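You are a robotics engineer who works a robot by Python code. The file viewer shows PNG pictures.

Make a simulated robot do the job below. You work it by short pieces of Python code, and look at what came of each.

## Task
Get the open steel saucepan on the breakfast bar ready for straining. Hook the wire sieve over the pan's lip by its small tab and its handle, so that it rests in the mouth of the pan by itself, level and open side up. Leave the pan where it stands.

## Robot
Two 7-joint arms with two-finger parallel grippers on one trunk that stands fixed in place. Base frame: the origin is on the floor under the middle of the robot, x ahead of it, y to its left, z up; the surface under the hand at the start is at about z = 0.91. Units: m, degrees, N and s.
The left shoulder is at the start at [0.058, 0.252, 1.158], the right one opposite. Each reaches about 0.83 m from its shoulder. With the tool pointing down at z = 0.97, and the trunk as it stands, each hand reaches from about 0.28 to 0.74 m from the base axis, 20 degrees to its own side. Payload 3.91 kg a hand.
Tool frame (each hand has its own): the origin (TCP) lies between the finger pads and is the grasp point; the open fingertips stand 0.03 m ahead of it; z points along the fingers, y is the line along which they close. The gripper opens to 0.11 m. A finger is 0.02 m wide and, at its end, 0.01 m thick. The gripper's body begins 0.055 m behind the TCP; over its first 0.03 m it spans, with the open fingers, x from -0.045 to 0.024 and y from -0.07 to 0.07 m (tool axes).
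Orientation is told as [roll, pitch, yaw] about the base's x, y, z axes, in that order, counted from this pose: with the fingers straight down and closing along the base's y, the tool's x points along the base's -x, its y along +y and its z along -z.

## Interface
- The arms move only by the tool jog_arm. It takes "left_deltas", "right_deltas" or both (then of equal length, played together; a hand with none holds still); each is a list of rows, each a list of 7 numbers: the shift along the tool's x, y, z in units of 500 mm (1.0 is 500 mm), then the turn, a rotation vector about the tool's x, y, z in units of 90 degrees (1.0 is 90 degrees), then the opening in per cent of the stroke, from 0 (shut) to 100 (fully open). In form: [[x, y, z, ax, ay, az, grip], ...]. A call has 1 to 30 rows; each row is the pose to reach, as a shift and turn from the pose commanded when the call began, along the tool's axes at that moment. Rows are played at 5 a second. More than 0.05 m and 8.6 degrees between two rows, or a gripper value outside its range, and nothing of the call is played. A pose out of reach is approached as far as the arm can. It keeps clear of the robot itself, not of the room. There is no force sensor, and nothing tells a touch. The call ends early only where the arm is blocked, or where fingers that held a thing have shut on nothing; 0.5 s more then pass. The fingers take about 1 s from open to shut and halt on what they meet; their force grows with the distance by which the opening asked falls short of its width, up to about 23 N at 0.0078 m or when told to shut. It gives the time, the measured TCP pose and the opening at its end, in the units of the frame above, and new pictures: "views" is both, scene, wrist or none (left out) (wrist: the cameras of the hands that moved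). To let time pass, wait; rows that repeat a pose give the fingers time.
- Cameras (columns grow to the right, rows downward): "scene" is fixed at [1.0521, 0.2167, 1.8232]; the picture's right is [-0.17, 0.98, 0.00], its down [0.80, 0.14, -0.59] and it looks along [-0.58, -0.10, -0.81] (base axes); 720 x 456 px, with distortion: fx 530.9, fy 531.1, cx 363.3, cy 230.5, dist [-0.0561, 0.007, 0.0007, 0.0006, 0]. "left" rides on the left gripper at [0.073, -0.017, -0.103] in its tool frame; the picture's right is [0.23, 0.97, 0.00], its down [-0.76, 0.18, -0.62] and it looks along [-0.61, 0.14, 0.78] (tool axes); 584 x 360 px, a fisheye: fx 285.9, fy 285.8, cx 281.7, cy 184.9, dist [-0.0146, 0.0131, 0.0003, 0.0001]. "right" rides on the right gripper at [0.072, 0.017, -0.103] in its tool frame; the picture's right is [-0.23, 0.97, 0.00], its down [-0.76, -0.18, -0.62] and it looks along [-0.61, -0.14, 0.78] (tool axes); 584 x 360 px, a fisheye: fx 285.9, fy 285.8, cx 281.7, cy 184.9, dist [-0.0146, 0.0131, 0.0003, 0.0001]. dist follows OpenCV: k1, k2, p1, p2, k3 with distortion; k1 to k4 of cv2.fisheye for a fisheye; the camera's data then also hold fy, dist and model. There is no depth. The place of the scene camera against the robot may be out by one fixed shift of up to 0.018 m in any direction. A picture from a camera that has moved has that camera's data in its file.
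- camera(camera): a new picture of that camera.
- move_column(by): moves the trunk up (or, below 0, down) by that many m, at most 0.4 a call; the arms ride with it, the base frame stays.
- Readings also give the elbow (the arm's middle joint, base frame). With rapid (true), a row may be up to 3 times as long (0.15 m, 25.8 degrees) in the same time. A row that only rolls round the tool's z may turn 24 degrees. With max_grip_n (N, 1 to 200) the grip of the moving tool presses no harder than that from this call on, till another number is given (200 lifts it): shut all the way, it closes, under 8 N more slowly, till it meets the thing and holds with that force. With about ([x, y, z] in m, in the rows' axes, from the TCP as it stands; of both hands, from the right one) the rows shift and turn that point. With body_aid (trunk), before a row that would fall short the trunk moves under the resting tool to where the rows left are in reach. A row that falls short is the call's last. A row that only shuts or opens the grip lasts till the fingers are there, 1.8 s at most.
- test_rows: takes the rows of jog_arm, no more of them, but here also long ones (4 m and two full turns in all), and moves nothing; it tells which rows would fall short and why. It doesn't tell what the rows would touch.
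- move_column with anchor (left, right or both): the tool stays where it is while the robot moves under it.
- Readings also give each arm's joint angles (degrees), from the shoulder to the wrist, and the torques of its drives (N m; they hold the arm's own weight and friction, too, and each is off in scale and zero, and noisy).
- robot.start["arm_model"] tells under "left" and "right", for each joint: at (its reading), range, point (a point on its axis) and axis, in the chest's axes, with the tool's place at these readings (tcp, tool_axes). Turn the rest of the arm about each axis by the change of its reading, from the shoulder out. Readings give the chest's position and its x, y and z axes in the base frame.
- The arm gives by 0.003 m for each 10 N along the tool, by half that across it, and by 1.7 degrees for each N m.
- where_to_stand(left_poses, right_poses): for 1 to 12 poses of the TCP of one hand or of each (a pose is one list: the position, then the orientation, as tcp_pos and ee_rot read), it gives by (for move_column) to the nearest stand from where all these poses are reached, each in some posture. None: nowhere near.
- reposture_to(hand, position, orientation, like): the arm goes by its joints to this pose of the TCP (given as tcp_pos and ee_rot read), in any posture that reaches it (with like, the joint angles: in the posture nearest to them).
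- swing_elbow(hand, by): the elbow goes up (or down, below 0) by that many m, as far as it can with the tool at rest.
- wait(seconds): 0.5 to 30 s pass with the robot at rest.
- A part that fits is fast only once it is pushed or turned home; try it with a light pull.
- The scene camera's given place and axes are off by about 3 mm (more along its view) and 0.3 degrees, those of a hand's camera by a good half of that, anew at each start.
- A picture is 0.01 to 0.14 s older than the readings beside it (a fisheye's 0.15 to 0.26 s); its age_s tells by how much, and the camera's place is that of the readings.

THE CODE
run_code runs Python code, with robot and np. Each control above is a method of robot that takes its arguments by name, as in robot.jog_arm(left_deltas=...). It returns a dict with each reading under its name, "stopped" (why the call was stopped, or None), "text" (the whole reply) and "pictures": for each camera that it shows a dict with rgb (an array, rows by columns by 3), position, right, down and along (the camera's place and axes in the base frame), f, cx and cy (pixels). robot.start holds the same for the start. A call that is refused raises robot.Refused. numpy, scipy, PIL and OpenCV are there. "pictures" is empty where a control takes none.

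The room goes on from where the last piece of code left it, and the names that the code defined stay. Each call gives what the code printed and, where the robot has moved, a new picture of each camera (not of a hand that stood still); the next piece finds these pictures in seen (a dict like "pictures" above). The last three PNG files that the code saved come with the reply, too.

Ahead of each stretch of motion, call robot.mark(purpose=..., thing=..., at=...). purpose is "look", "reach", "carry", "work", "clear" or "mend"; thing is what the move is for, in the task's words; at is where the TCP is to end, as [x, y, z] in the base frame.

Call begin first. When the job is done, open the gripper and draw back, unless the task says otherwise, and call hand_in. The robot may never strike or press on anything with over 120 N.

Request:
begin()

```text
The code runs in /workdir/runs/start0.
clock: 0.0
left_tcp_pos: [0.2702, 0.3369, 1.2571]
left_ee_rot: [0.0, 0.0, 0.1]
left_gripper_width: 0.1098
left_joint angles: [33.4, 120.1, 34.9, 120.9, -39.7, 105.8, -134.1]
left_joint torques: [2.96, 6.82, 4.25, -7.11, -0.02, -0.02, 0.04]
left_elbow: [0.055, 0.5315, 1.3416]
right_tcp_pos: [0.4205, -0.3456, 1.2503]
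right_ee_rot: [0.0, 0.1, 0.0]
right_gripper_width: 0.1102
right_joint angles: [6.5, 132.0, 40.9, 97.2, 131.8, -98.3, 32.2]
right_joint torques: [12.66, 7.42, 6.49, -5.26, -0.18, 0.14, -0.02]
right_elbow: [0.152, -0.4842, 1.3731]
trunk travel left (down, up): [-0.42, 0.095]
chest position: [0.0407, 0.0004, 1.166]
chest axes: [[0.9085, 0.0, -0.4179], [0.0, 1.0, 0.0], [0.4179, 0.0, 0.9085]]
at 0 s; pictures: scene, right, left
```

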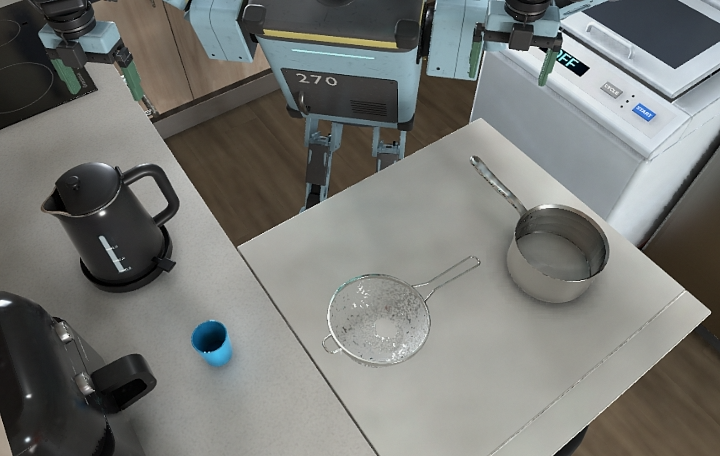

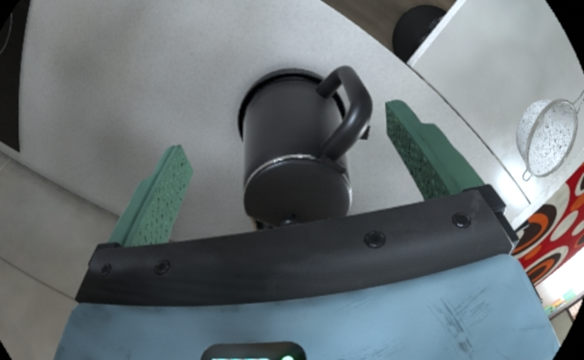

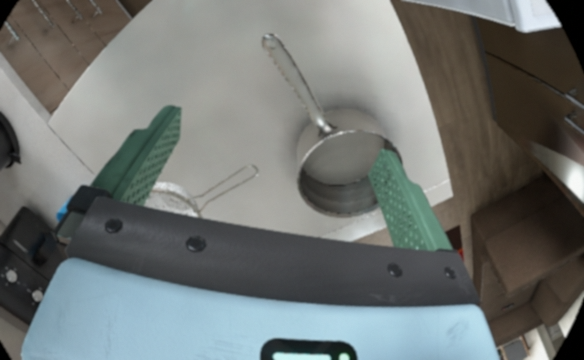

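```python
import cv2, json
from PIL import Image
S=robot.start
print(S.keys())
for k,p in S['pictures'].items():
    print(k,{a:(b if a!='rgb' else b.shape) for a,b in p.items()})
print(S['arm_model'])
def crop(p,box,s,name):
    im=Image.fromarray(p['rgb'] if isinstance(p,dict) else p).crop(box)
    im=im.resize((im.width*s,im.height*s),Image.BICUBIC); im.save(name)
sc=S['pictures']['scene']
crop(sc,(310,240,500,380),6,'a.png')
crop(sc,(455,140,625,320),6,'b.png')
crop(S['pictures']['left'],(130,20,430,240),4,'c.png')
```

```text
dict_keys(['stopped', 'text', 'clock', 'left_tcp_pos', 'left_ee_rot', 'left_gripper_width', 'left_joint angles', 'left_joint torques', 'left_elbow', 'right_tcp_pos', 'right_ee_rot', 'right_gripper_width', 'right_joint angles', 'right_joint torques', 'right_elbow', 'trunk travel left (down, up)', 'chest position', 'chest axes', 'pictures', 'arm_model'])
scene {'position': array([1.0521, 0.2167, 1.8232]), 'right': array([-0.1731,  0.9849,  0.    ]), 'down': array([ 0.7986,  0.1404, -0.5853]), 'along': array([-0.5765, -0.1013, -0.8108]), 'f': 530.9, 'cx': 363.3, 'cy': 230.5, 'fy': 531.1, 'dist': array([-0.0561,  0.007 ,  0.0007,  0.0006,  0.    ]), 'model': 'radial', 'age_s': 0.032, 'rgb': (456, 720, 3)}
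right {'position': array([ 0.3483, -0.3285,  1.3543]), 'right': array([ 2.292e-01,  9.733e-01, -8.000e-04]), 'down': array([ 0.7615, -0.1789,  0.6231]), 'along': array([ 0.6063, -0.1435, -0.7821]), 'f': 285.9, 'cx': 281.7, 'cy': 184.9, 'fy': 285.8, 'dist': array([-0.0146,  0.0131,  0.0003,  0.0001]), 'model': 'fisheye', 'age_s': 0.186, 'rgb': (360, 584, 3)}
left {'position': array([0.1972, 0.3208, 1.3618]), 'right': array([-2.296e-01,  9.733e-01, -1.000e-04]), 'down': array([0.7606, 0.1794, 0.6239]), 'along': array([ 0.6073,  0.1431, -0.7815]), 'f': 285.9, 'cx': 281.7, 'cy': 184.9, 'fy': 285.8, 'dist': array([-0.0146,  0.0131,  0.0003,  0.0001]), 'model': 'fisheye', 'age_s': 0.187, 'rgb': (360, 584, 3)}
{'left': {'at': [33.41, 120.08, 34.93, 120.88, -39.72, 105.77, -134.09], 'range': [[-66.0, 170.0], [-23.0, 147.0], [-147.0, 147.0], [2.0, 144.0], [-164.0, 164.0], [-115.0, 115.0], [-172.0, 172.0]], 'point': [[0.02, 0.182, 0.0], [0.02, 0.252, 0.0], [-0.0076, 0.3384, 0.0418], [-0.0595, 0.5314, 0.1652], [-0.0116, 0.4814, 0.2412], [0.0918, 0.3371, 0.3514], [0.1148, 0.3371, 0.3014]], 'axis': [[0.0, -1.0, 0.0], [0.8348, 0.0, 0.5506], [0.276, -0.8653, -0.4184], [0.8685, 0.411, -0.277], [-0.4949, 0.6904, -0.5276], [0.6517, 0.6966, 0.3001], [-0.4186, 0.0003, 0.9082]], 'slides': [False, False, False, False, False, False, False], 'tcp': [0.1713, 0.3371, 0.1788], 'tool_axes': [[-0.9082, -0.0011, -0.4186], [-0.0008, 1.0, -0.0008], [0.4186, -0.0003, -0.9082]]}, 'right': {'at': [6.53, 132.01, 40.88, 97.17, 131.76, -98.32, 32.22], 'range': [[-66.0, 170.0], [-23.0, 147.0], [-147.0, 147.0], [2.0, 144.0], [-164.0, 164.0], [-115.0, 115.0], [-172.0, 172.0]], 'point': [[0.02, -0.182, 0.0], [0.02, -0.252, 0.0], [0.0124, -0.3262, 0.0664], [0.0156, -0.4862, 0.2383], [0.0847, -0.4548, 0.3076], [0.231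, -0.3447, 0.4082], [0.254, -0.3447, 0.3583]], 'axis': [[0.0, -1.0, 0.0], [-0.9935, 0.0, -0.1137], [-0.0761, -0.7431, 0.6649], [-0.714, 0.506, 0.4839], [0.7, 0.5272, 0.4817], [0.4841, -0.8462, 0.2227], [0.4182, 0.0001, -0.9083]], 'slides': [False, False, False, False, False, False, False], 'tcp': [0.3104, -0.3447, 0.2356], 'tool_axes': [[-0.9083, 0.0004, -0.4182], [0.0003, 1.0, 0.0003], [0.4182, 0.0001, -0.9083]]}}
at 0 s; pictures: a.png, b.png, c.png
```

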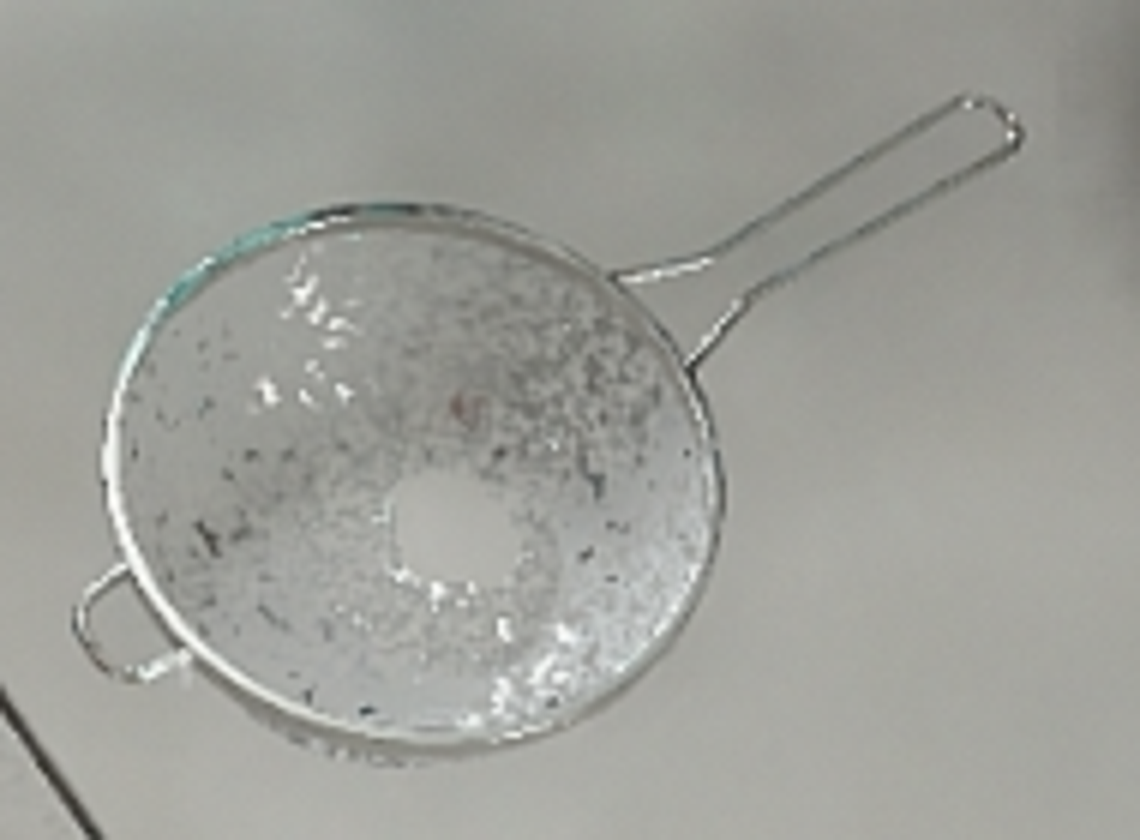

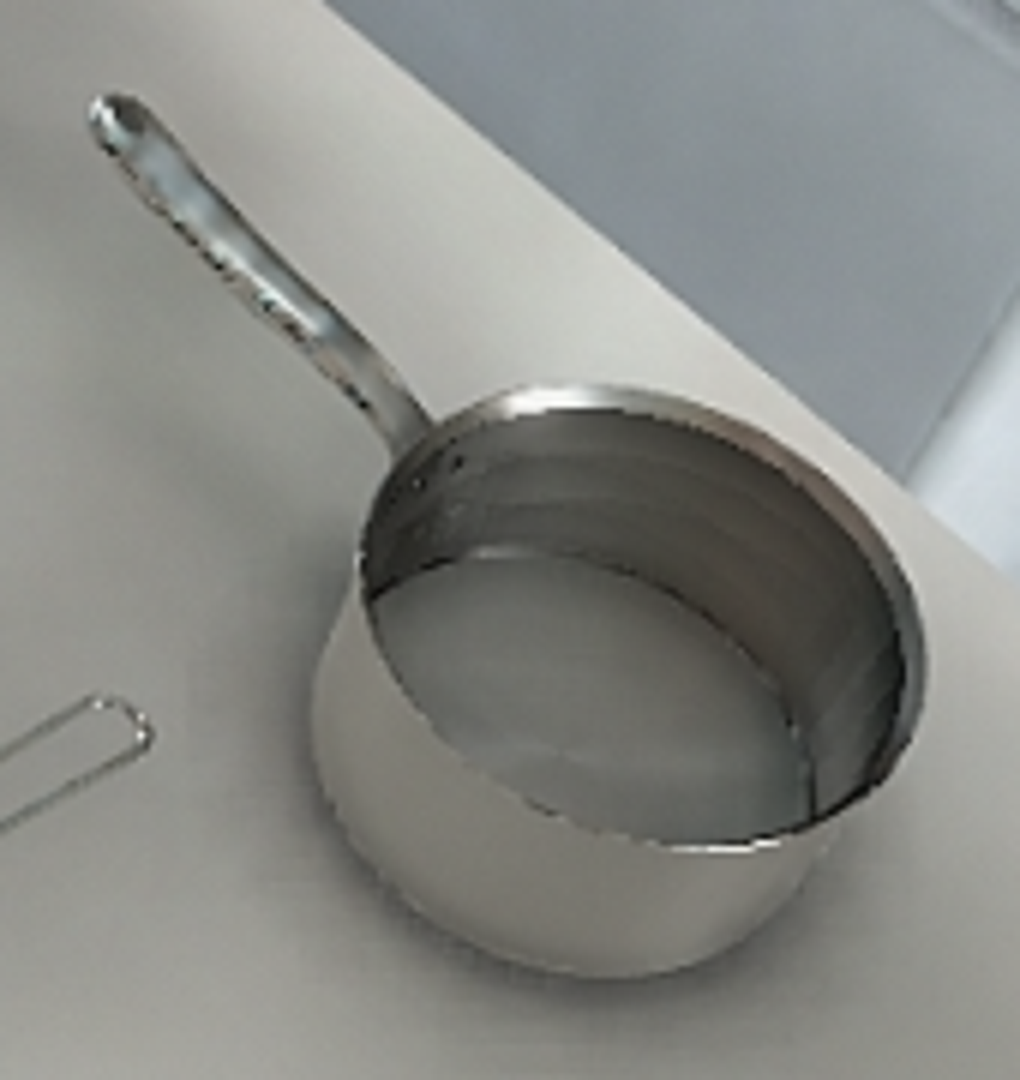

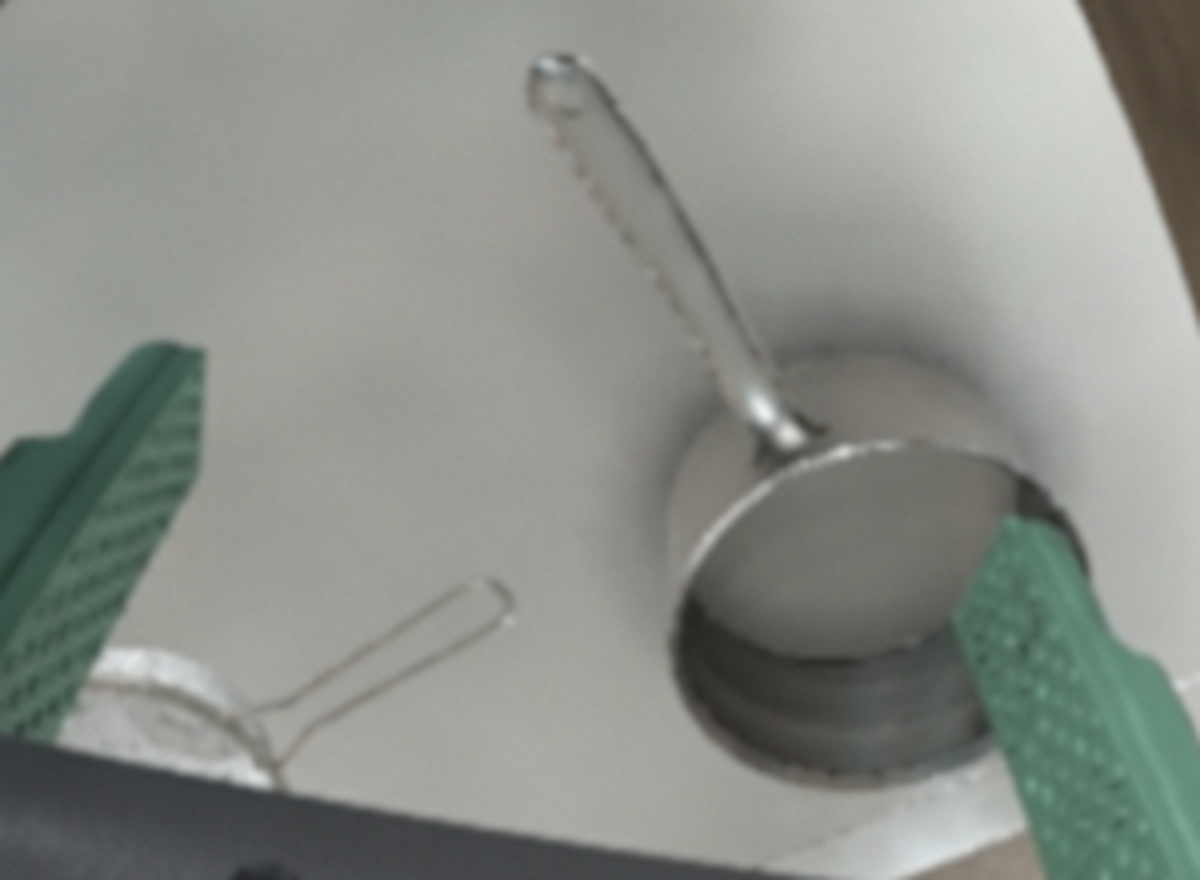

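```python
from scipy.spatial.transform import Rotation as Rot
from scipy.optimize import least_squares
def KK(p): return np.array([[p['f'],0,p['cx']],[0,p['fy'],p['cy']],[0,0,1.]])
def RR(p):
    M=np.array([p['right'],p['down'],p['along']]); u,s,v=np.linalg.svd(M); return u@v
def ray(p,uv):
    uv=np.array(uv,float).reshape(-1,1,2)
    if p['model']=='fisheye': n=cv2.fisheye.undistortPoints(uv,KK(p),np.array(p['dist']))
    else: n=cv2.undistortPoints(uv,KK(p),np.array(p['dist']))
    n=n.reshape(-1,2); d=np.c_[n,np.ones(len(n))]@RR(p)
    return (d/np.linalg.norm(d,axis=1)[:,None]).squeeze()
def proj(p,X):
    X=np.array(X,float).reshape(-1,3); c=(X-p['position'])@RR(p).T
    if p['model']=='fisheye':
        r=np.hypot(c[:,0],c[:,1]); th=np.arctan2(r,c[:,2]); k=p['dist']
        td=th*(1+k[0]*th**2+k[1]*th**4+k[2]*th**6+k[3]*th**8)
        return np.c_[p['cx']+p['f']*td*c[:,0]/r,p['cy']+p['fy']*td*c[:,1]/r].squeeze()
    return cv2.projectPoints(c,np.zeros(3),np.zeros(3),KK(p),np.array(p['dist']))[0].reshape(-1,2).squeeze()
def onz(p,uv,z):
    d=np.atleast_2d(ray(p,uv)); return (p['position']+d*((z-p['position'][2])/d[:,2])[:,None]).squeeze()
def tri(obs):
    A=np.zeros((3,3));b=np.zeros(3)
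    for p,uv in obs:
        d=ray(p,uv);M=np.eye(3)-np.outer(d,d);A+=M;b+=M@p['position']
    X=np.linalg.solve(A,b)
    return X.round(4),[np.round(proj(p,X)-uv,1) for p,uv in obs]
L0=S['pictures']['left'];R0=S['pictures']['right']
def un(box,s,uv): return np.array(box[:2])+(np.array(uv,float)+.5)/s-.5
A=lambda uv:un((310,240),6,uv); B=lambda uv:un((455,140),6,uv); C=lambda uv:un((130,20),4,uv)
print('handle end',tri([(sc,A((1003,108))),(L0,C((503,588)))]))
print('neck1',tri([(sc,A((712,258))),(L0,C((294,703)))]))
print('neck2',tri([(sc,A((750,297))),(L0,C((308,727)))]))
print('root1',tri([(sc,A((614,278))),(L0,C((250,712)))]))
print('root2',tri([(sc,A((690,368))),(L0,C((277,767)))]))
print('pan handle end',tri([(sc,B((105,100))),(L0,C((550,57)))]))
crop(R0,(494,70,584,200),8,'a.png')
crop(L0,(120,140,280,230),7,'b.png')
print('table corner',tri([(sc,(239,247)),(L0,(49,122))]), tri([(sc,(711,312)),(L0,(454,196))]))
```

```text
handle end (array([0.472 , 0.3378, 0.9718]), [array([1.5, 0.2]), array([-1.6, -0.5])])
neck1 (array([0.549 , 0.2534, 0.9808]), [array([2.4, 0.7]), array([-2.4, -0.6])])
neck2 (array([0.561 , 0.2635, 0.9823]), [array([1.1, 0.3]), array([-1.1, -0.3])])
root1 (array([0.5611, 0.2286, 0.9792]), [array([4.5, 1.5]), array([-4.4, -1.1])])
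root2 (array([0.5892, 0.2491, 0.9837]), [array([1.6, 0.5]), array([-1.5, -0.4])])
pan handle end (array([0.2494, 0.3113, 1.0149]), [array([2. , 0.4]), array([-3.5, -1.1])])
table corner (array([ 0.4932, -0.1398,  0.9105]), [array([1.8, 1.7]), array([-2. , -0.3])]) (array([0.4812, 0.803 , 0.9175]), [array([ 1.4, -0.6]), array([-1. , -0.4])])
at 0 s; pictures: a.png, b.png
```

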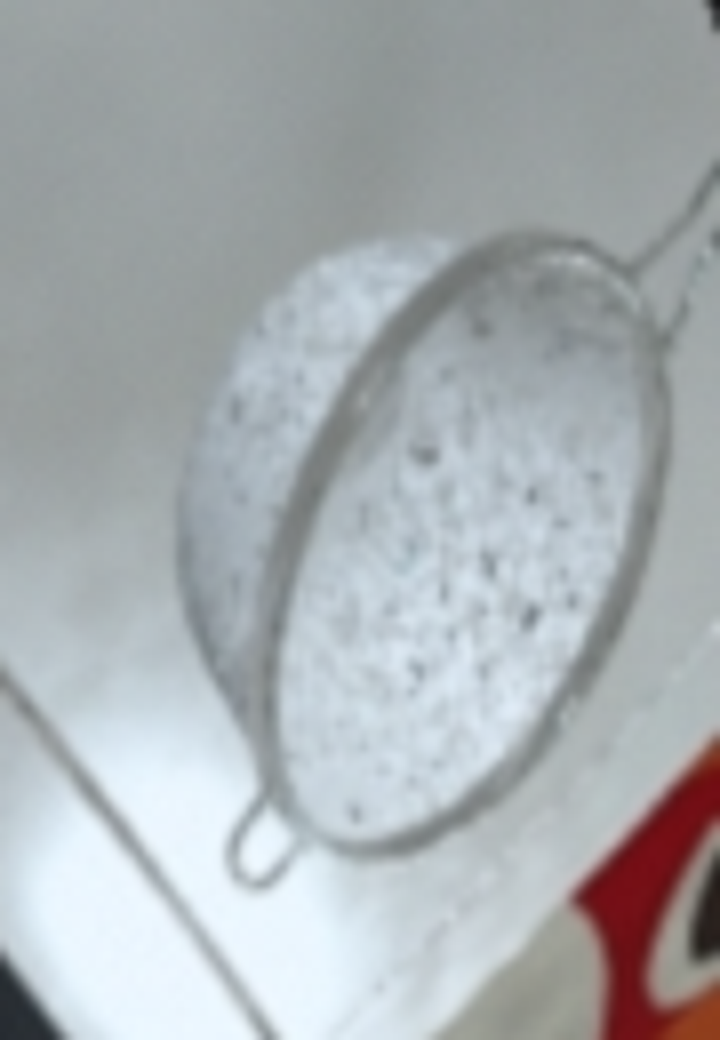

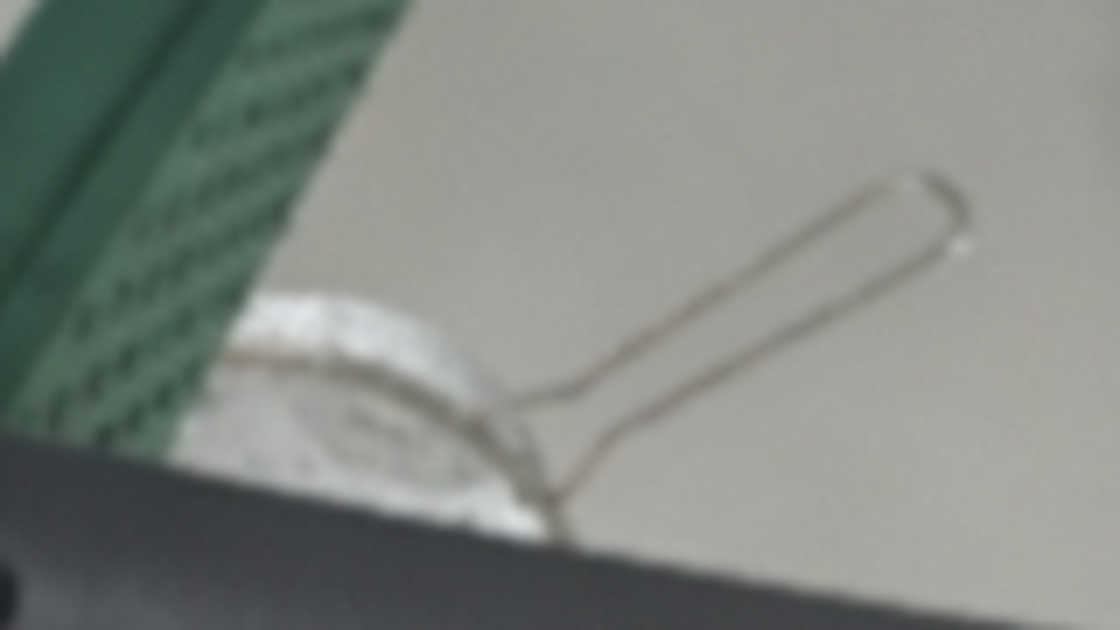

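```python
D=lambda uv:un((494,70),8,uv); E=lambda uv:un((120,140),7,uv)
ring_sc=A([(400,210),(300,225),(210,270),(150,325),(118,400),(110,470),(130,560),(190,645),(280,708),(380,738),(470,742),(560,715),(650,650),(705,565),(720,490),(708,410),(665,335),(600,272),(510,227)])
ring_R=D([(540,243),(480,268),(410,335),(350,410),(300,500),(273,600),(263,700),(275,790),(320,840),(370,850),(450,818),(530,745),(600,645),(645,530),(660,430),(650,330),(610,270)])
ring_L=E([(240,355),(320,362),(400,388),(470,425),(520,470),(562,530)])
pan_sc=B([(560,385),(470,402),(400,455),(362,530),(360,590),(385,665),(440,745),(520,803),(610,840),(720,855),(820,828),(895,765),(928,670),(905,575),(850,500),(760,435),(660,395)])
pan_L=C([(900,441),(830,452),(760,485),(705,545),(675,620),(675,680),(710,740),(780,778),(850,788),(930,775),(985,745),(1085,560),(1055,500),(990,455)])
pts={'hend':[(0,A((1003,108))),(1,E((955,192)))],
 'n1':[(0,A((712,258))),(1,E((578,392))),(2,D((692,212)))],
 'n2':[(0,A((750,297))),(1,E((612,436)))],
 'r1':[(0,A((614,278))),(2,D((630,272)))],
 'r2':[(0,A((690,368))),(1,E((555,498))),(2,D((667,345)))],
 'tab':[(0,A((90,660))),(2,D((243,882)))],
 'ph':[(0,B((105,100))),(1,C((550,57)))],
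 'c1':[(0,(239,247)),(1,(49,122))],'c2':[(0,(711,312)),(1,(454,196))]}
def adj(p,sh,rv):
    q=dict(p); q['position']=p['position']+sh; M=Rot.from_rotvec(rv).as_matrix()
    for k in('right','down','along'): q[k]=M@p[k]
    return q
def circ(c,r,n=(0,0,1),N=720):
    n=np.array(n,float);n/=np.linalg.norm(n);a=np.cross([0,1,0],n);a/=np.linalg.norm(a);b=np.cross(n,a)
    t=np.linspace(0,2*np.pi,N+1);return np.array(c)+r*(np.cos(t)[:,None]*a+np.sin(t)[:,None]*b)
def cdist(p,X,uv):
    P=proj(p,X);a=P[:-1];d=P[1:]-a;out=[]
    for u in uv:
        t=np.clip(((u-a)*d).sum(1)/((d*d).sum(1)+1e-12),0,1);e=u-a-t[:,None]*d;i=np.argmin((e*e).sum(1))
        out.append(np.linalg.norm(e[i])*np.sign(d[i,0]*e[i,1]-d[i,1]*e[i,0]))
    return np.array(out)
names=list(pts)
def res(x):
    cams=[adj(sc,x[0:3],x[3:6]),adj(L0,x[6:9],x[9:12]),adj(R0,x[12:15],x[15:18])]
    r=[x[0:3]/.01,x[3:6]/.004,x[6:9]/.0015,x[9:12]/.003,x[12:15]/.0015,x[15:18]/.003]
    X=circ(x[18:21],x[21],(x[22],x[23],1))
    r+=[cdist(cams[0],X,ring_sc)/.6,cdist(cams[1],X,ring_L)/.6,cdist(cams[2],X,ring_R)/.6]
    X=circ(x[24:27],x[27]); r+=[cdist(cams[0],X,pan_sc)/.6,cdist(cams[1],X,pan_L)/.6]
    for i,n in enumerate(names):
        for c,uv in pts[n]: r.append((proj(cams[c],x[28+3*i:31+3*i])-uv)/.8)
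    return np.concatenate(r)
x0=np.r_[np.zeros(18),.63,.17,.98,.08,0,0,.48,.49,1.0,.085,np.concatenate([tri([([sc,L0,R0][c],uv) for c,uv in pts[n]])[0] for n in names])]
o=least_squares(res,x0,x_scale=.001);x=o.x
sd=np.sqrt(np.diag(np.linalg.inv(o.jac.T@o.jac)))
np.set_printoptions(precision=4,suppress=True,linewidth=150)
print(o.cost,x[:18]);print('ring',x[18:24],sd[18:24]);print('pan',x[24:28],sd[24:28])
for i,n in enumerate(names):print(n,x[28+3*i:31+3*i],sd[28+3*i:31+3*i])
xfit0=x.copy()
```

```text
24.731548664949333 [ 0.0054  0.0041 -0.0045  0.0024 -0.0031 -0.0016 -0.0001 -0.0002  0.0002  0.0007 -0.0006  0.0006  0.      0.0001 -0.0001  0.0001 -0.0004 -0.0002]
ring [ 0.6453  0.1777  0.9873  0.0878 -0.0767  0.0488] [0.0024 0.0019 0.0024 0.0005 0.0072 0.0073]
pan [0.4385 0.4935 1.0006 0.0883] [0.0018 0.0024 0.0025 0.0005]
hend [0.4789 0.3424 0.9637] [0.0022 0.0022 0.0031]
n1 [0.5559 0.2557 0.9749] [0.0023 0.0021 0.0028]
n2 [0.5686 0.2671 0.9762] [0.0025 0.0021 0.003 ]
r1 [0.5698 0.2272 0.9777] [0.0025 0.0023 0.003 ]
r2 [0.5947 0.2528 0.9774] [0.0025 0.0021 0.0028]
tab [0.7261 0.1008 1.0001] [0.0029 0.0022 0.003 ]
ph [0.2517 0.3154 1.0029] [0.0017 0.0019 0.0034]
c1 [ 0.4976 -0.1377  0.9046] [0.0026 0.0029 0.0038]
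c2 [0.4874 0.8125 0.9079] [0.0026 0.0044 0.004 ]
at 0 s; pictures: none, as the robot has not moved
```

```python
RH=np.diag([-1.,1,-1])
def toR(e): return Rot.from_euler('xyz',e,degrees=True).as_matrix()@RH
def toE(R): return Rot.from_matrix(R@RH).as_euler('xyz',degrees=True)
def tool(az,tilt):
    a=np.radians(az);t=np.radians(tilt);h=np.array([np.cos(a),np.sin(a),0])
    z=-h*np.sin(t)+np.array([0,0,-np.cos(t)]);xx=h*np.cos(t)+np.array([0,0,-np.sin(t)])
    return np.c_[xx,np.cross(z,xx),z]
cmd={'p':np.array(S['left_tcp_pos']),'R':toR(S['left_ee_rot']),'g':100.}
def rows_of(poses):
    return [list(map(float,np.r_[cmd['R'].T@(p-cmd['p'])/.5,Rot.from_matrix(cmd['R'].T@R).as_rotvec(degrees=True)/90,g])) for p,R,g in poses]
def ease(t): return .5-.5*np.cos(np.pi*t)
def seg(p0,R0_,g0,p1,R1,g1,n,ctrl=()):
    rv=Rot.from_matrix(R0_.T@R1).as_rotvec();out=[]
    for i in range(1,n+1):
        s=ease(i/n);P=[np.array(p0)]+[np.array(c) for c in ctrl]+[np.array(p1)]
        while len(P)>1:P=[a+(b-a)*s for a,b in zip(P[:-1],P[1:])]
        out.append((P[0],R0_@Rot.from_rotvec(rv*s).as_matrix(),g0+(g1-g0)*s))
    return out
def to(p,R,g,n,ctrl=()): return seg(cmd['p'],cmd['R'],cmd['g'],p,R,g,n,ctrl)
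def play(poses,**k):
    r=robot.jog_arm(left_deltas=rows_of(poses),**k)
    cmd['p'],cmd['R'],cmd['g']=poses[-1]
    if r['stopped']: cmd['p'],cmd['R']=np.array(r['left_tcp_pos']),toR(r['left_ee_rot'])
    print(r['text']);return r
cen=x[18:21];u=x[28:31]-cen;u/=np.linalg.norm(u);az=np.degrees(np.arctan2(u[1],u[0]))
G=cen+u*.135;Rg=tool(az,30);pre=G-Rg[:,2]*.09
print(az,G,pre,toE(Rg))
panc=x[24:27]
sca=adj(sc,x[:3],x[3:6]);print('corner',onz(sca,(481,118),.906))
for a2 in (135,150,165):
    h=np.array([np.cos(np.radians(a2)),np.sin(np.radians(a2)),0]);P=panc+h*.135;Rp=tool(a2,24.5)
    print(a2,P,robot.test_rows(left_deltas=rows_of([(pre,Rg,55),(G,Rg,55),(G+[0,0,.14],tool(az,24.5),55),(P+[0,0,.12],Rp,55),(P,Rp,55),(P-Rp[:,2]*.12,Rp,55)]))['text'])
```

```text
135.2865629155993 [0.5498 0.2722 0.9738] [0.5178 0.3039 1.0517] [ -0.     -30.     -44.7134]
corner [0.0194 0.3417 0.906 ]
135 [0.343  0.5889 1.0006] left hand would fall short: row 1, 2, 3, 4, 5, 6 (row 1: joint 7 at its end (1 is at the shoulder); short by 0.042 m and 7.0 degrees; another posture of the arm reaches the last pose; with body_aid the robot looks for a place from which the rows are in reach)
150 [0.3216 0.561  1.0006] left hand would fall short: row 1, 2, 3, 4, 5, 6 (row 1: joint 7 at its end (1 is at the shoulder); short by 0.042 m and 7.0 degrees; another posture of the arm reaches the last pose; with body_aid the robot looks for a place from which the rows are in reach)
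165 [0.3081 0.5284 1.0006] left hand would fall short: row 1, 2, 3, 4, 5, 6 (row 1: joint 7 at its end (1 is at the shoulder); short by 0.042 m and 7.0 degrees; another posture of the arm reaches the last pose; with body_aid the robot looks for a place from which the rows are in reach)
at 0 s; pictures: scene
```

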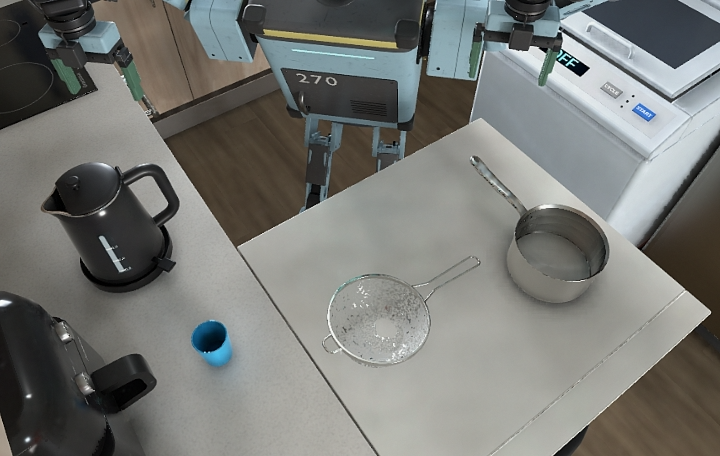

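```python
AM=S['arm_model']['left'];q0=np.array(AM['at']);rng=np.array(AM['range'])
CP=np.array(S['chest position']);CA=np.array(S['chest axes']).T
def fk(q):
    R=np.eye(3);t=np.zeros(3);P=[]
    for i in range(7):
        a=np.array(AM['axis'][i]);a=a/np.linalg.norm(a);p=np.array(AM['point'][i]);P.append(CP+CA@(R@p+t))
        M=Rot.from_rotvec(a*np.radians(q[i]-q0[i])).as_matrix();t=t+R@(p-M@p);R=R@M
    return CP+CA@(R@np.array(AM['tcp'])+t),CA@R@np.array(AM['tool_axes']).T,P
print(fk(q0))
def ik(p,R,qs,q3=None):
    def f(q):
        a,b,_=fk(q);r=np.r_[(a-p)*1000,Rot.from_matrix(b.T@R).as_rotvec(degrees=True)*5,(q-qs)*.01]
        return r if q3 is None else np.r_[r,q[2]-q3]
    o=least_squares(f,qs);return o.x,np.linalg.norm(o.fun[:6])
def hv(a):return np.array([np.cos(np.radians(a)),np.sin(np.radians(a)),0])
for tilt in (30,15,5):
  for nm,p,R in [('G',G,tool(az,tilt)),('P135',panc+hv(135)*.135,tool(135,tilt-5)),('P160',panc+hv(160)*.135,tool(160,tilt-5))]:
    for q3 in (None,0,20,40,60):
        q,e=ik(p,R,q0,q3);print(tilt,nm,q3,q.round(0),round(e,1),fk(q)[2][3].round(2))
```

```text
(array([0.271 , 0.3375, 1.2569]), array([[-1.    , -0.0011,  0.0008],
       [-0.0011,  1.    , -0.0003],
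       [-0.0008, -0.0004, -1.    ]]), [array([0.0589, 0.1824, 1.1576]), array([0.0589, 0.2524, 1.1576]), array([0.0513, 0.3388, 1.2072]), array([0.0557, 0.5318, 1.3409]), array([0.131 , 0.4818, 1.39  ]), array([0.271 , 0.3375, 1.4469]), array([0.271 , 0.3375, 1.3918])])
30 G None [ -30.  128.   39.  106.  -71.   34. -185.] 0.0 [0.25 0.5  1.27]
30 G 0 [ -16.  162.    0.  106.   37.   19. -273.] 0.0 [0.29 0.36 1.38]
30 G 20 [ -20.  141.   20.  106.  -45.   21. -203.] 0.0 [0.27 0.46 1.32]
30 G 40 [ -31.  128.   40.  106.  -72.   35. -185.] 0.0 [0.25 0.5  1.26]
30 G 60 [ -45.  121.   60.  106.  -82.   46. -181.] 0.0 [0.25 0.52 1.21]
30 P135 None [   1.   64.   53.  101.  -90.  104. -229.] 0.0 [0.02 0.56 1.03]
30 P135 0 [  29.   53.   44.   99. -106.  122. -232.] 12.4 [0.09 0.53 0.98]
30 P135 20 [  29.   52.   46.  100. -107.  123. -232.] 7.0 [0.09 0.53 0.97]
30 P135 40 [  28.   51.   47.  101. -107.  124. -233.] 1.9 [0.09 0.53 0.97]
30 P135 60 [ -14.   67.   60.  101.  -84.   96. -230.] 0.0 [0.01 0.57 1.07]
30 P160 None [  -5.   53.   61.  122.  -98.  103. -197.] 0.0 [-0.02  0.54  1.  ]
30 P160 0 [  30.   39.   51.  122. -118.  131. -205.] 12.7 [0.1  0.48 0.92]
30 P160 20 [  30.   39.   52.  122. -118.  131. -206.] 8.0 [0.1  0.48 0.92]
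30 P160 40 [  30.   38.   54.  122. -118.  131. -207.] 3.3 [0.1  0.48 0.91]
30 P160 60 [  -1.   52.   60.  122. -100.  105. -197.] 0.0 [-0.01  0.53  0.99]
15 G None [ -31.  137.   40.  100.  -66.   49. -185.] 0.0 [0.28 0.47 1.28]
15 G 0 [ -18.  170.    0.  100.    9.   29. -240.] 0.0 [0.3  0.31 1.38]
15 G 20 [ -21.  150.   20.  100.  -42.   35. -200.] 0.0 [0.29 0.41 1.34]
15 G 40 [ -31.  137.   40.  100.  -66.   49. -186.] 0.0 [0.28 0.47 1.28]
15 G 60 [ -44.  129.   60.  100.  -78.   60. -181.] 0.0 [0.28 0.49 1.23]
15 P135 None [  -0.   70.   48.  103.  -96.  107. -224.] 0.0 [0.04 0.57 1.07]
15 P135 0 [  31.   57.   35.  101. -114.  127. -229.] 11.7 [0.1  0.54 1.  ]
15 P135 20 [  31.   56.   37.  102. -115.  128. -230.] 5.4 [0.1  0.54 0.99]
15 P135 40 [  20.   62.   40.  103. -106.  120. -227.] 0.0 [0.07 0.55 1.02]
15 P135 60 [ -19.   74.   60.  103.  -91.  100. -224.] 0.0 [0.03 0.58 1.1 ]
15 P160 None [  -4.   63.   55.  120.  -99.  111. -191.] 0.0 [0.01 0.56 1.04]
15 P160 0 [  32.   46.   41.  119. -121.  138. -201.] 11.3 [0.11 0.5  0.94]
15 P160 20 [  32.   45.   42.  119. -122.  139. -202.] 6.1 [0.11 0.5  0.94]
15 P160 40 [  32.   44.   44.  120. -122.  139. -203.] 1.0 [0.11 0.5  0.94]
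15 P160 60 [ -13.   66.   60.  120.  -96.  106. -190.] 0.0 [0.   0.57 1.06]
5 G None [ -32.  142.   41.   94.  -63.   58. -186.] 0.0 [0.3  0.44 1.29]
5 G 0 [ -20.  175.    0.   94.   -0.   38. -228.] 0.0 [0.31 0.28 1.37]
5 G 20 [ -23.  156.   20.   94.  -40.   45. -200.] 0.0 [0.31 0.38 1.34]
5 G 40 [ -32.  143.   40.   94.  -62.   58. -186.] 0.0 [0.3  0.44 1.29]
5 G 60 [ -44.  135.   60.   94.  -75.   70. -181.] 0.0 [0.3  0.47 1.24]
5 P135 None [   0.   75.   43.  104.  -99.  110. -221.] 0.0 [0.05 0.58 1.09]
5 P135 0 [  31.   63.   27.  102. -115.  127. -226.] 11.1 [0.1  0.55 1.02]
5 P135 20 [  31.   60.   30.  103. -118.  129. -228.] 3.7 [0.1  0.55 1.01]
5 P135 40 [  57.   33.   40.  104. -179.  149. -274.] 0.0 [0.22 0.45 0.94]
5 P135 60 [ -23.   79.   60.  104.  -94.  103. -220.] 0.0 [0.04 0.58 1.12]
5 P160 None [  -2.   69.   48.  117.  -98.  116. -187.] 0.0 [0.03 0.57 1.06]
5 P160 0 [  32.   52.   33.  116. -118.  140. -196.] 10.4 [0.11 0.52 0.97]
5 P160 20 [  32.   50.   35.  117. -120.  141. -198.] 4.5 [0.11 0.52 0.96]
5 P160 40 [  49.   32.   40.  118. -165.  156. -235.] 0.1 [0.19 0.45 0.92]
5 P160 60 [ -19.   73.   60.  117.  -94.  108. -187.] 0.0 [0.02 0.58 1.1 ]
at 0 s; pictures: none, as the robot has not moved
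```

```python
FL=np.diag([-1.,-1,1])
def tool2(az,tilt): return tool(az,tilt)@FL
def ease(t,a=.25):
    v=1/(1-a)
    return v*t*t/(2*a) if t<a else (1-v*(1-t)**2/(2*a) if t>1-a else v*(t-a/2))
Rg=tool2(az,20);pre=G-Rg[:,2]*.085
path=to(pre,Rg,55,22,ctrl=[pre-Rg[:,2]*.10])
print(toE(Rg),pre)
for a2 in (135,150,165):
    P=panc+hv(a2)*.135;Rp=tool2(a2,15)
    print(a2,robot.test_rows(left_deltas=rows_of(path+[(G,Rg,55),(G+[0,0,.14],tool2(az,15),55),(P+[0,0,.12],Rp,55),(P,Rp,55),(P-Rp[:,2]*.12,Rp,55)]))['text'])
```

```text
[  0.      20.     135.2866] [0.5291 0.2927 1.0536]
135 every row is in reach
150 every row is in reach
165 every row is in reach
at 0 s; pictures: scene
```

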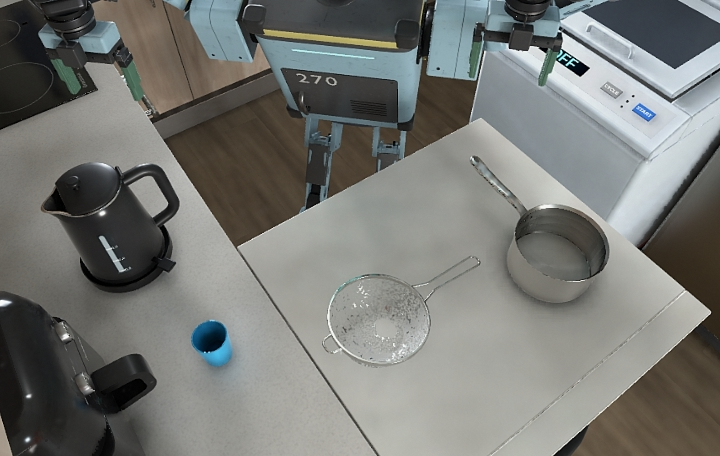

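```python
robot.mark(purpose="reach",thing="the wire sieve's handle",at=G.tolist())
r=play(path)
```

```text
clock: 4.8
left_tcp_pos: [0.5308, 0.2928, 1.0542]
left_ee_rot: [0.0, 19.8, 135.4]
left_gripper_width: 0.0618
left_joint angles: [-12.5, 135.3, 29.0, 104.3, -53.2, 47.6, -14.0]
left_joint torques: [11.05, 3.86, 6.34, -5.51, -0.03, -0.31, 0.1]
left_elbow: [0.2306, 0.4758, 1.3387]
right_tcp_pos: [0.4206, -0.3456, 1.2502]
right_ee_rot: [0.0, 0.1, 0.0]
right_gripper_width: 0.1102
right_joint angles: [6.6, 132.0, 40.9, 97.1, 131.8, -98.4, 32.2]
right_joint torques: [12.81, 7.6, 6.39, -5.38, -0.21, 0.03, -0.01]
right_elbow: [0.152, -0.4842, 1.3731]
left joints allow a turn about the tool's z of: [170.0, -200.0]
trunk travel left (down, up): [-0.42, 0.095]
chest position: [0.041, -0.001, 1.1653]
chest axes: [[0.908, 0.0, -0.4191], [0.0, 1.0, 0.0], [0.4191, 0.0, 0.908]]
at 5 s; pictures: scene, left
```

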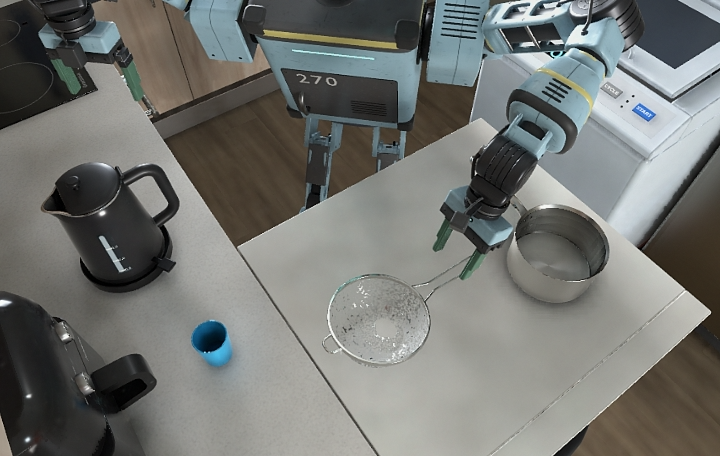

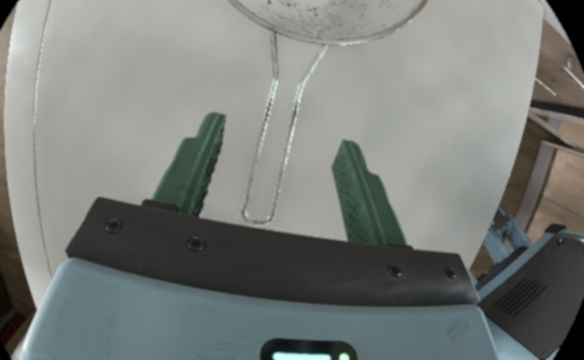

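```python
r=robot.camera(camera='left');L1=r['pictures']['left'];print(r['text'],L1['position']);sc1=seen['scene']
crop(L1,(200,0,440,240),5,'a.png')
crop(sc1,(400,180,530,310),8,'b.png')
for i,n in enumerate(names[:5]):print(n,(proj(L1,x[28+3*i:31+3*i])-[200,0]+.5)*5)
```

```text
taken [0.5648 0.2806 1.1757]
hend [ 274.1683 1111.6817]
n1 [484.3876 408.9251]
n2 [366.5817 375.3389]
r1 [606.8517 223.1933]
r2 [353.2139 165.8048]
at 5 s; pictures: a.png, b.png
```

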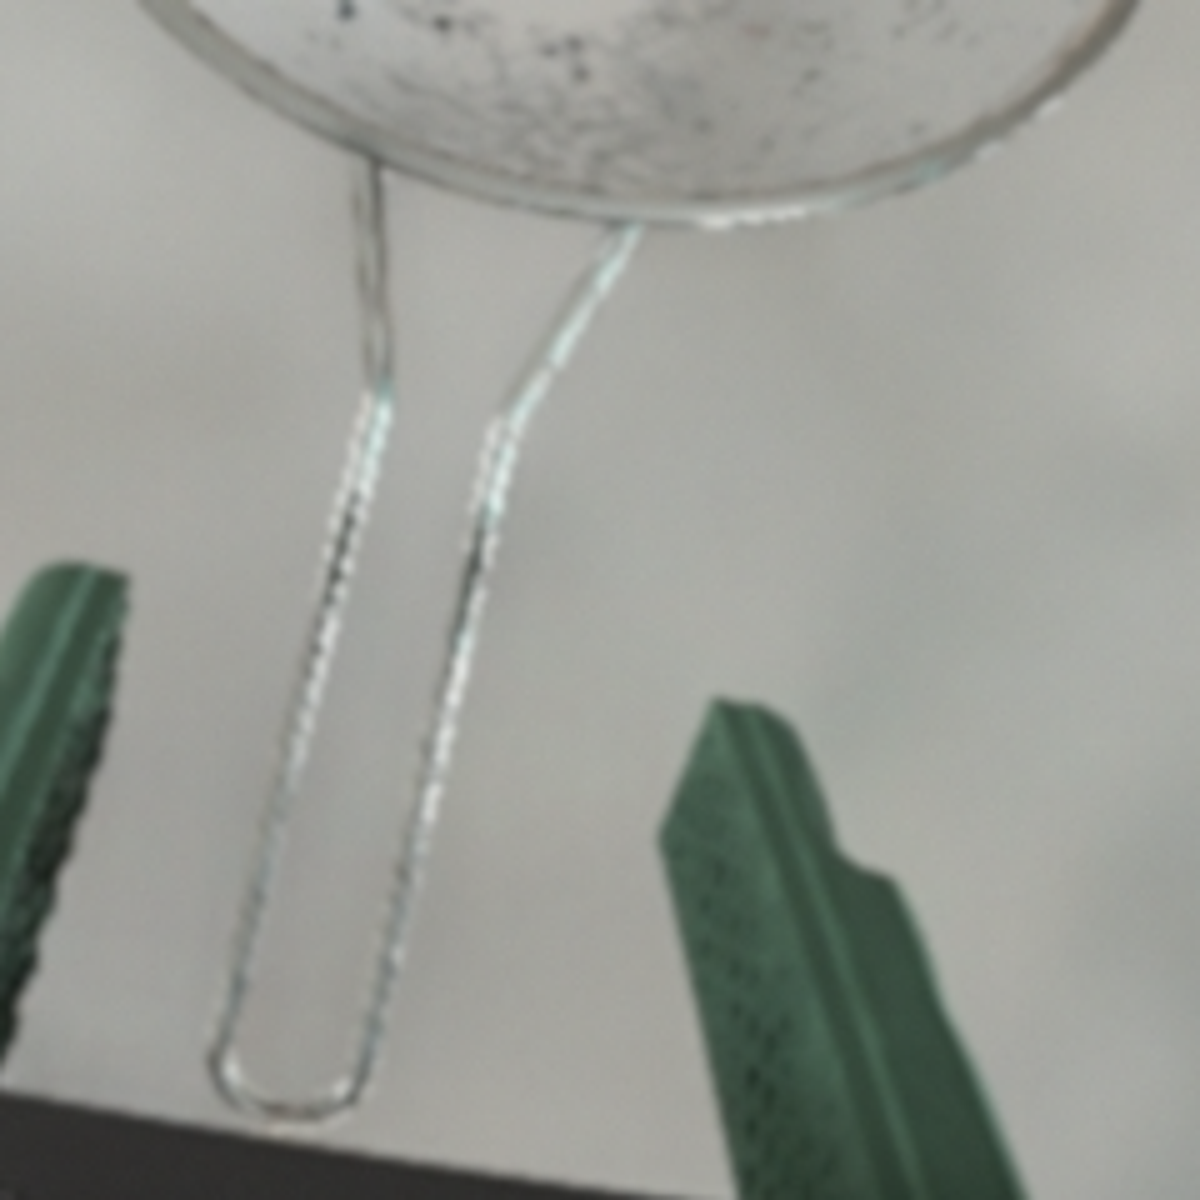

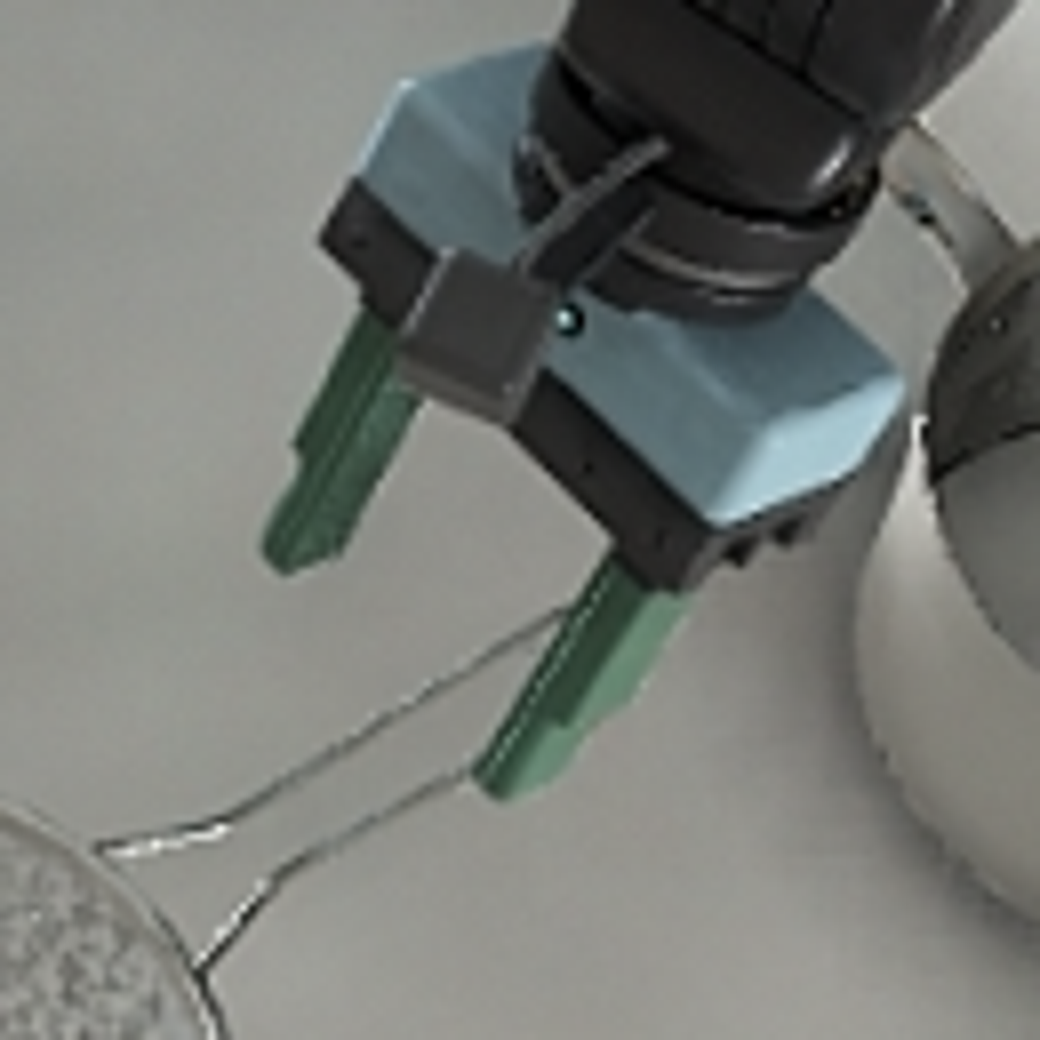

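```python
F=lambda uv:un((200,0),5,uv); H=lambda uv:un((400,180),8,uv)
for n,uv in dict(hend=(285,1118),n1=(503,420),n2=(378,390),r1=(628,226),r2=(366,162)).items(): pts[n].append((3,F(uv)))
ring_L1=F([(160,5),(230,68),(310,120),(420,168),(540,200),(660,213),(780,208),(900,180),(1000,132),(1075,70),(1125,8)])
def adjc(p,sh,rv): M=RR(p).T; return adj(p,M@sh,M@rv)
T1=np.array([0.5308,0.2928,1.0542]);R1=toR([0,19.8,135.4])
def res(x):
    cams=[adj(sc,x[0:3],x[3:6]),adjc(L0,x[6:9],x[9:12]),adj(R0,x[12:15],x[15:18]),adjc(L1,x[6:9]+x[-6:-3],x[9:12]+x[-3:])]
    r=[x[0:3]/.01,x[3:6]/.004,x[6:9]/.0015,x[9:12]/.003,x[12:15]/.0015,x[15:18]/.003,x[-6:-3]/.0007,x[-3:]/.0015]
    X=circ(x[18:21],x[21],(x[22],x[23],1))
    r+=[cdist(cams[0],X,ring_sc)/.6,cdist(cams[1],X,ring_L)/.6,cdist(cams[2],X,ring_R)/.6,cdist(cams[3],X,ring_L1)/.8]
    X=circ(x[24:27],x[27]); r+=[cdist(cams[0],X,pan_sc)/.6,cdist(cams[1],X,pan_L)/.6]
    for i,n in enumerate(names):
        for c,uv in pts[n]: r.append((proj(cams[c],x[28+3*i:31+3*i])-uv)/.8)
    for tp,us,ul in [((.01,.0309,.03),(285,577),(717,697)),((-.01,.0309,.03),(342,552),(658,835))]:
        r.append((proj(cams[0],T1+R1@tp)-H(us))/1.)
    return np.concatenate(r)
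o=least_squares(res,np.r_[xfit0,np.zeros(6)],x_scale=.001);x=o.x
sd=np.sqrt(np.diag(np.linalg.inv(o.jac.T@o.jac)))
print(o.cost,x[:18],o.fun[-4:]);print('ring',x[18:24],sd[18:24]);print('pan',x[24:28],sd[24:28])
PT={n:x[28+3*i:31+3*i] for i,n in enumerate(names)}
for i,n in enumerate(names):print(n,x[28+3*i:31+3*i],sd[28+3*i:31+3*i],R1.T@(PT[n]-T1))
xfit1=x.copy();sca=adj(sc,x[:3],x[3:6]);L1a=adjc(L1,x[6:9]+x[-6:-3],x[9:12]+x[-3:])
for tp in [(.01,.0309,.03),(-.01,.0309,.03),(.01,-.0309,.03)]:print((proj(L1a,T1+R1@tp)-[200,0]+.5)*5)
def over(p,cam,box,s,curves,name):
    im=Image.fromarray(p['rgb']).crop(box);im=np.array(im.resize((im.width*s,im.height*s),Image.BICUBIC))
    for X,col in curves:
        for q in np.atleast_2d((proj(cam,X)-box[:2]+.5)*s-.5): cv2.circle(im,(int(round(q[0])),int(round(q[1]))),2,col,-1)
    Image.fromarray(im).save(name)
panc=x[24:27].copy();pr=x[27]
cs=[(circ(panc,pr,N=60),(255,0,0)),(circ(panc,pr-.005,N=60),(0,255,0)),(circ(np.r_[panc[:2],.91],pr-.005,N=60),(0,0,255))]
over(sc,sca,(495,195,620,315),8,cs,'a.png');over(L0,adjc(L0,x[6:9],x[9:12]),(285,100,415,225),8,cs,'b.png')
```

```text
28.627736691507415 [ 0.0035  0.0031 -0.0051  0.0015 -0.0033 -0.0026 -0.0006 -0.0011 -0.0001 -0.0011 -0.0001 -0.0014 -0.0002  0.0001 -0.0001 -0.0001  0.     -0.    ] [-0.5962  0.2881 -0.127   0.396 ]
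ring [ 0.6439  0.1765  0.9879  0.0878 -0.0755  0.0523] [0.0009 0.0009 0.0014 0.0003 0.0071 0.007 ]
pan [0.4376 0.4921 1.0005 0.0882] [0.0007 0.0008 0.0015 0.0004]
hend [0.4782 0.3413 0.9639] [0.0009 0.0008 0.002 ] [-0.0979  0.0024  0.0607]
n1 [0.5546 0.2546 0.9755] [0.0008 0.0008 0.0019] [0.0145 0.0105 0.0889]
n2 [0.5672 0.2668 0.9766] [0.0009 0.0008 0.0022] [ 0.0153 -0.0071  0.088 ]
r1 [0.5692 0.2255 0.9789] [0.0009 0.0009 0.002 ] [0.0447 0.021  0.0962]
r2 [0.5949 0.2514 0.9781] [0.001  0.0008 0.0019] [ 0.0445 -0.0155  0.097 ]
tab [0.7247 0.0996 1.0008] [0.0016 0.0016 0.0023] [0.2394 0.0014 0.143 ]
ph [0.2513 0.3143 1.0033] [0.0012 0.0011 0.0027] [-0.2187  0.181  -0.0247]
c1 [ 0.4967 -0.138   0.906 ] [0.0019 0.0025 0.0029] [0.2115 0.3307 0.2337]
c2 [0.4867 0.8108 0.9073] [0.0019 0.0027 0.0033] [-0.4216 -0.3379  0.0044]
[707.4084 679.7038]
[649.042 829.306]
[128.0879 559.3729]
at 5 s; pictures: a.png, b.png
```

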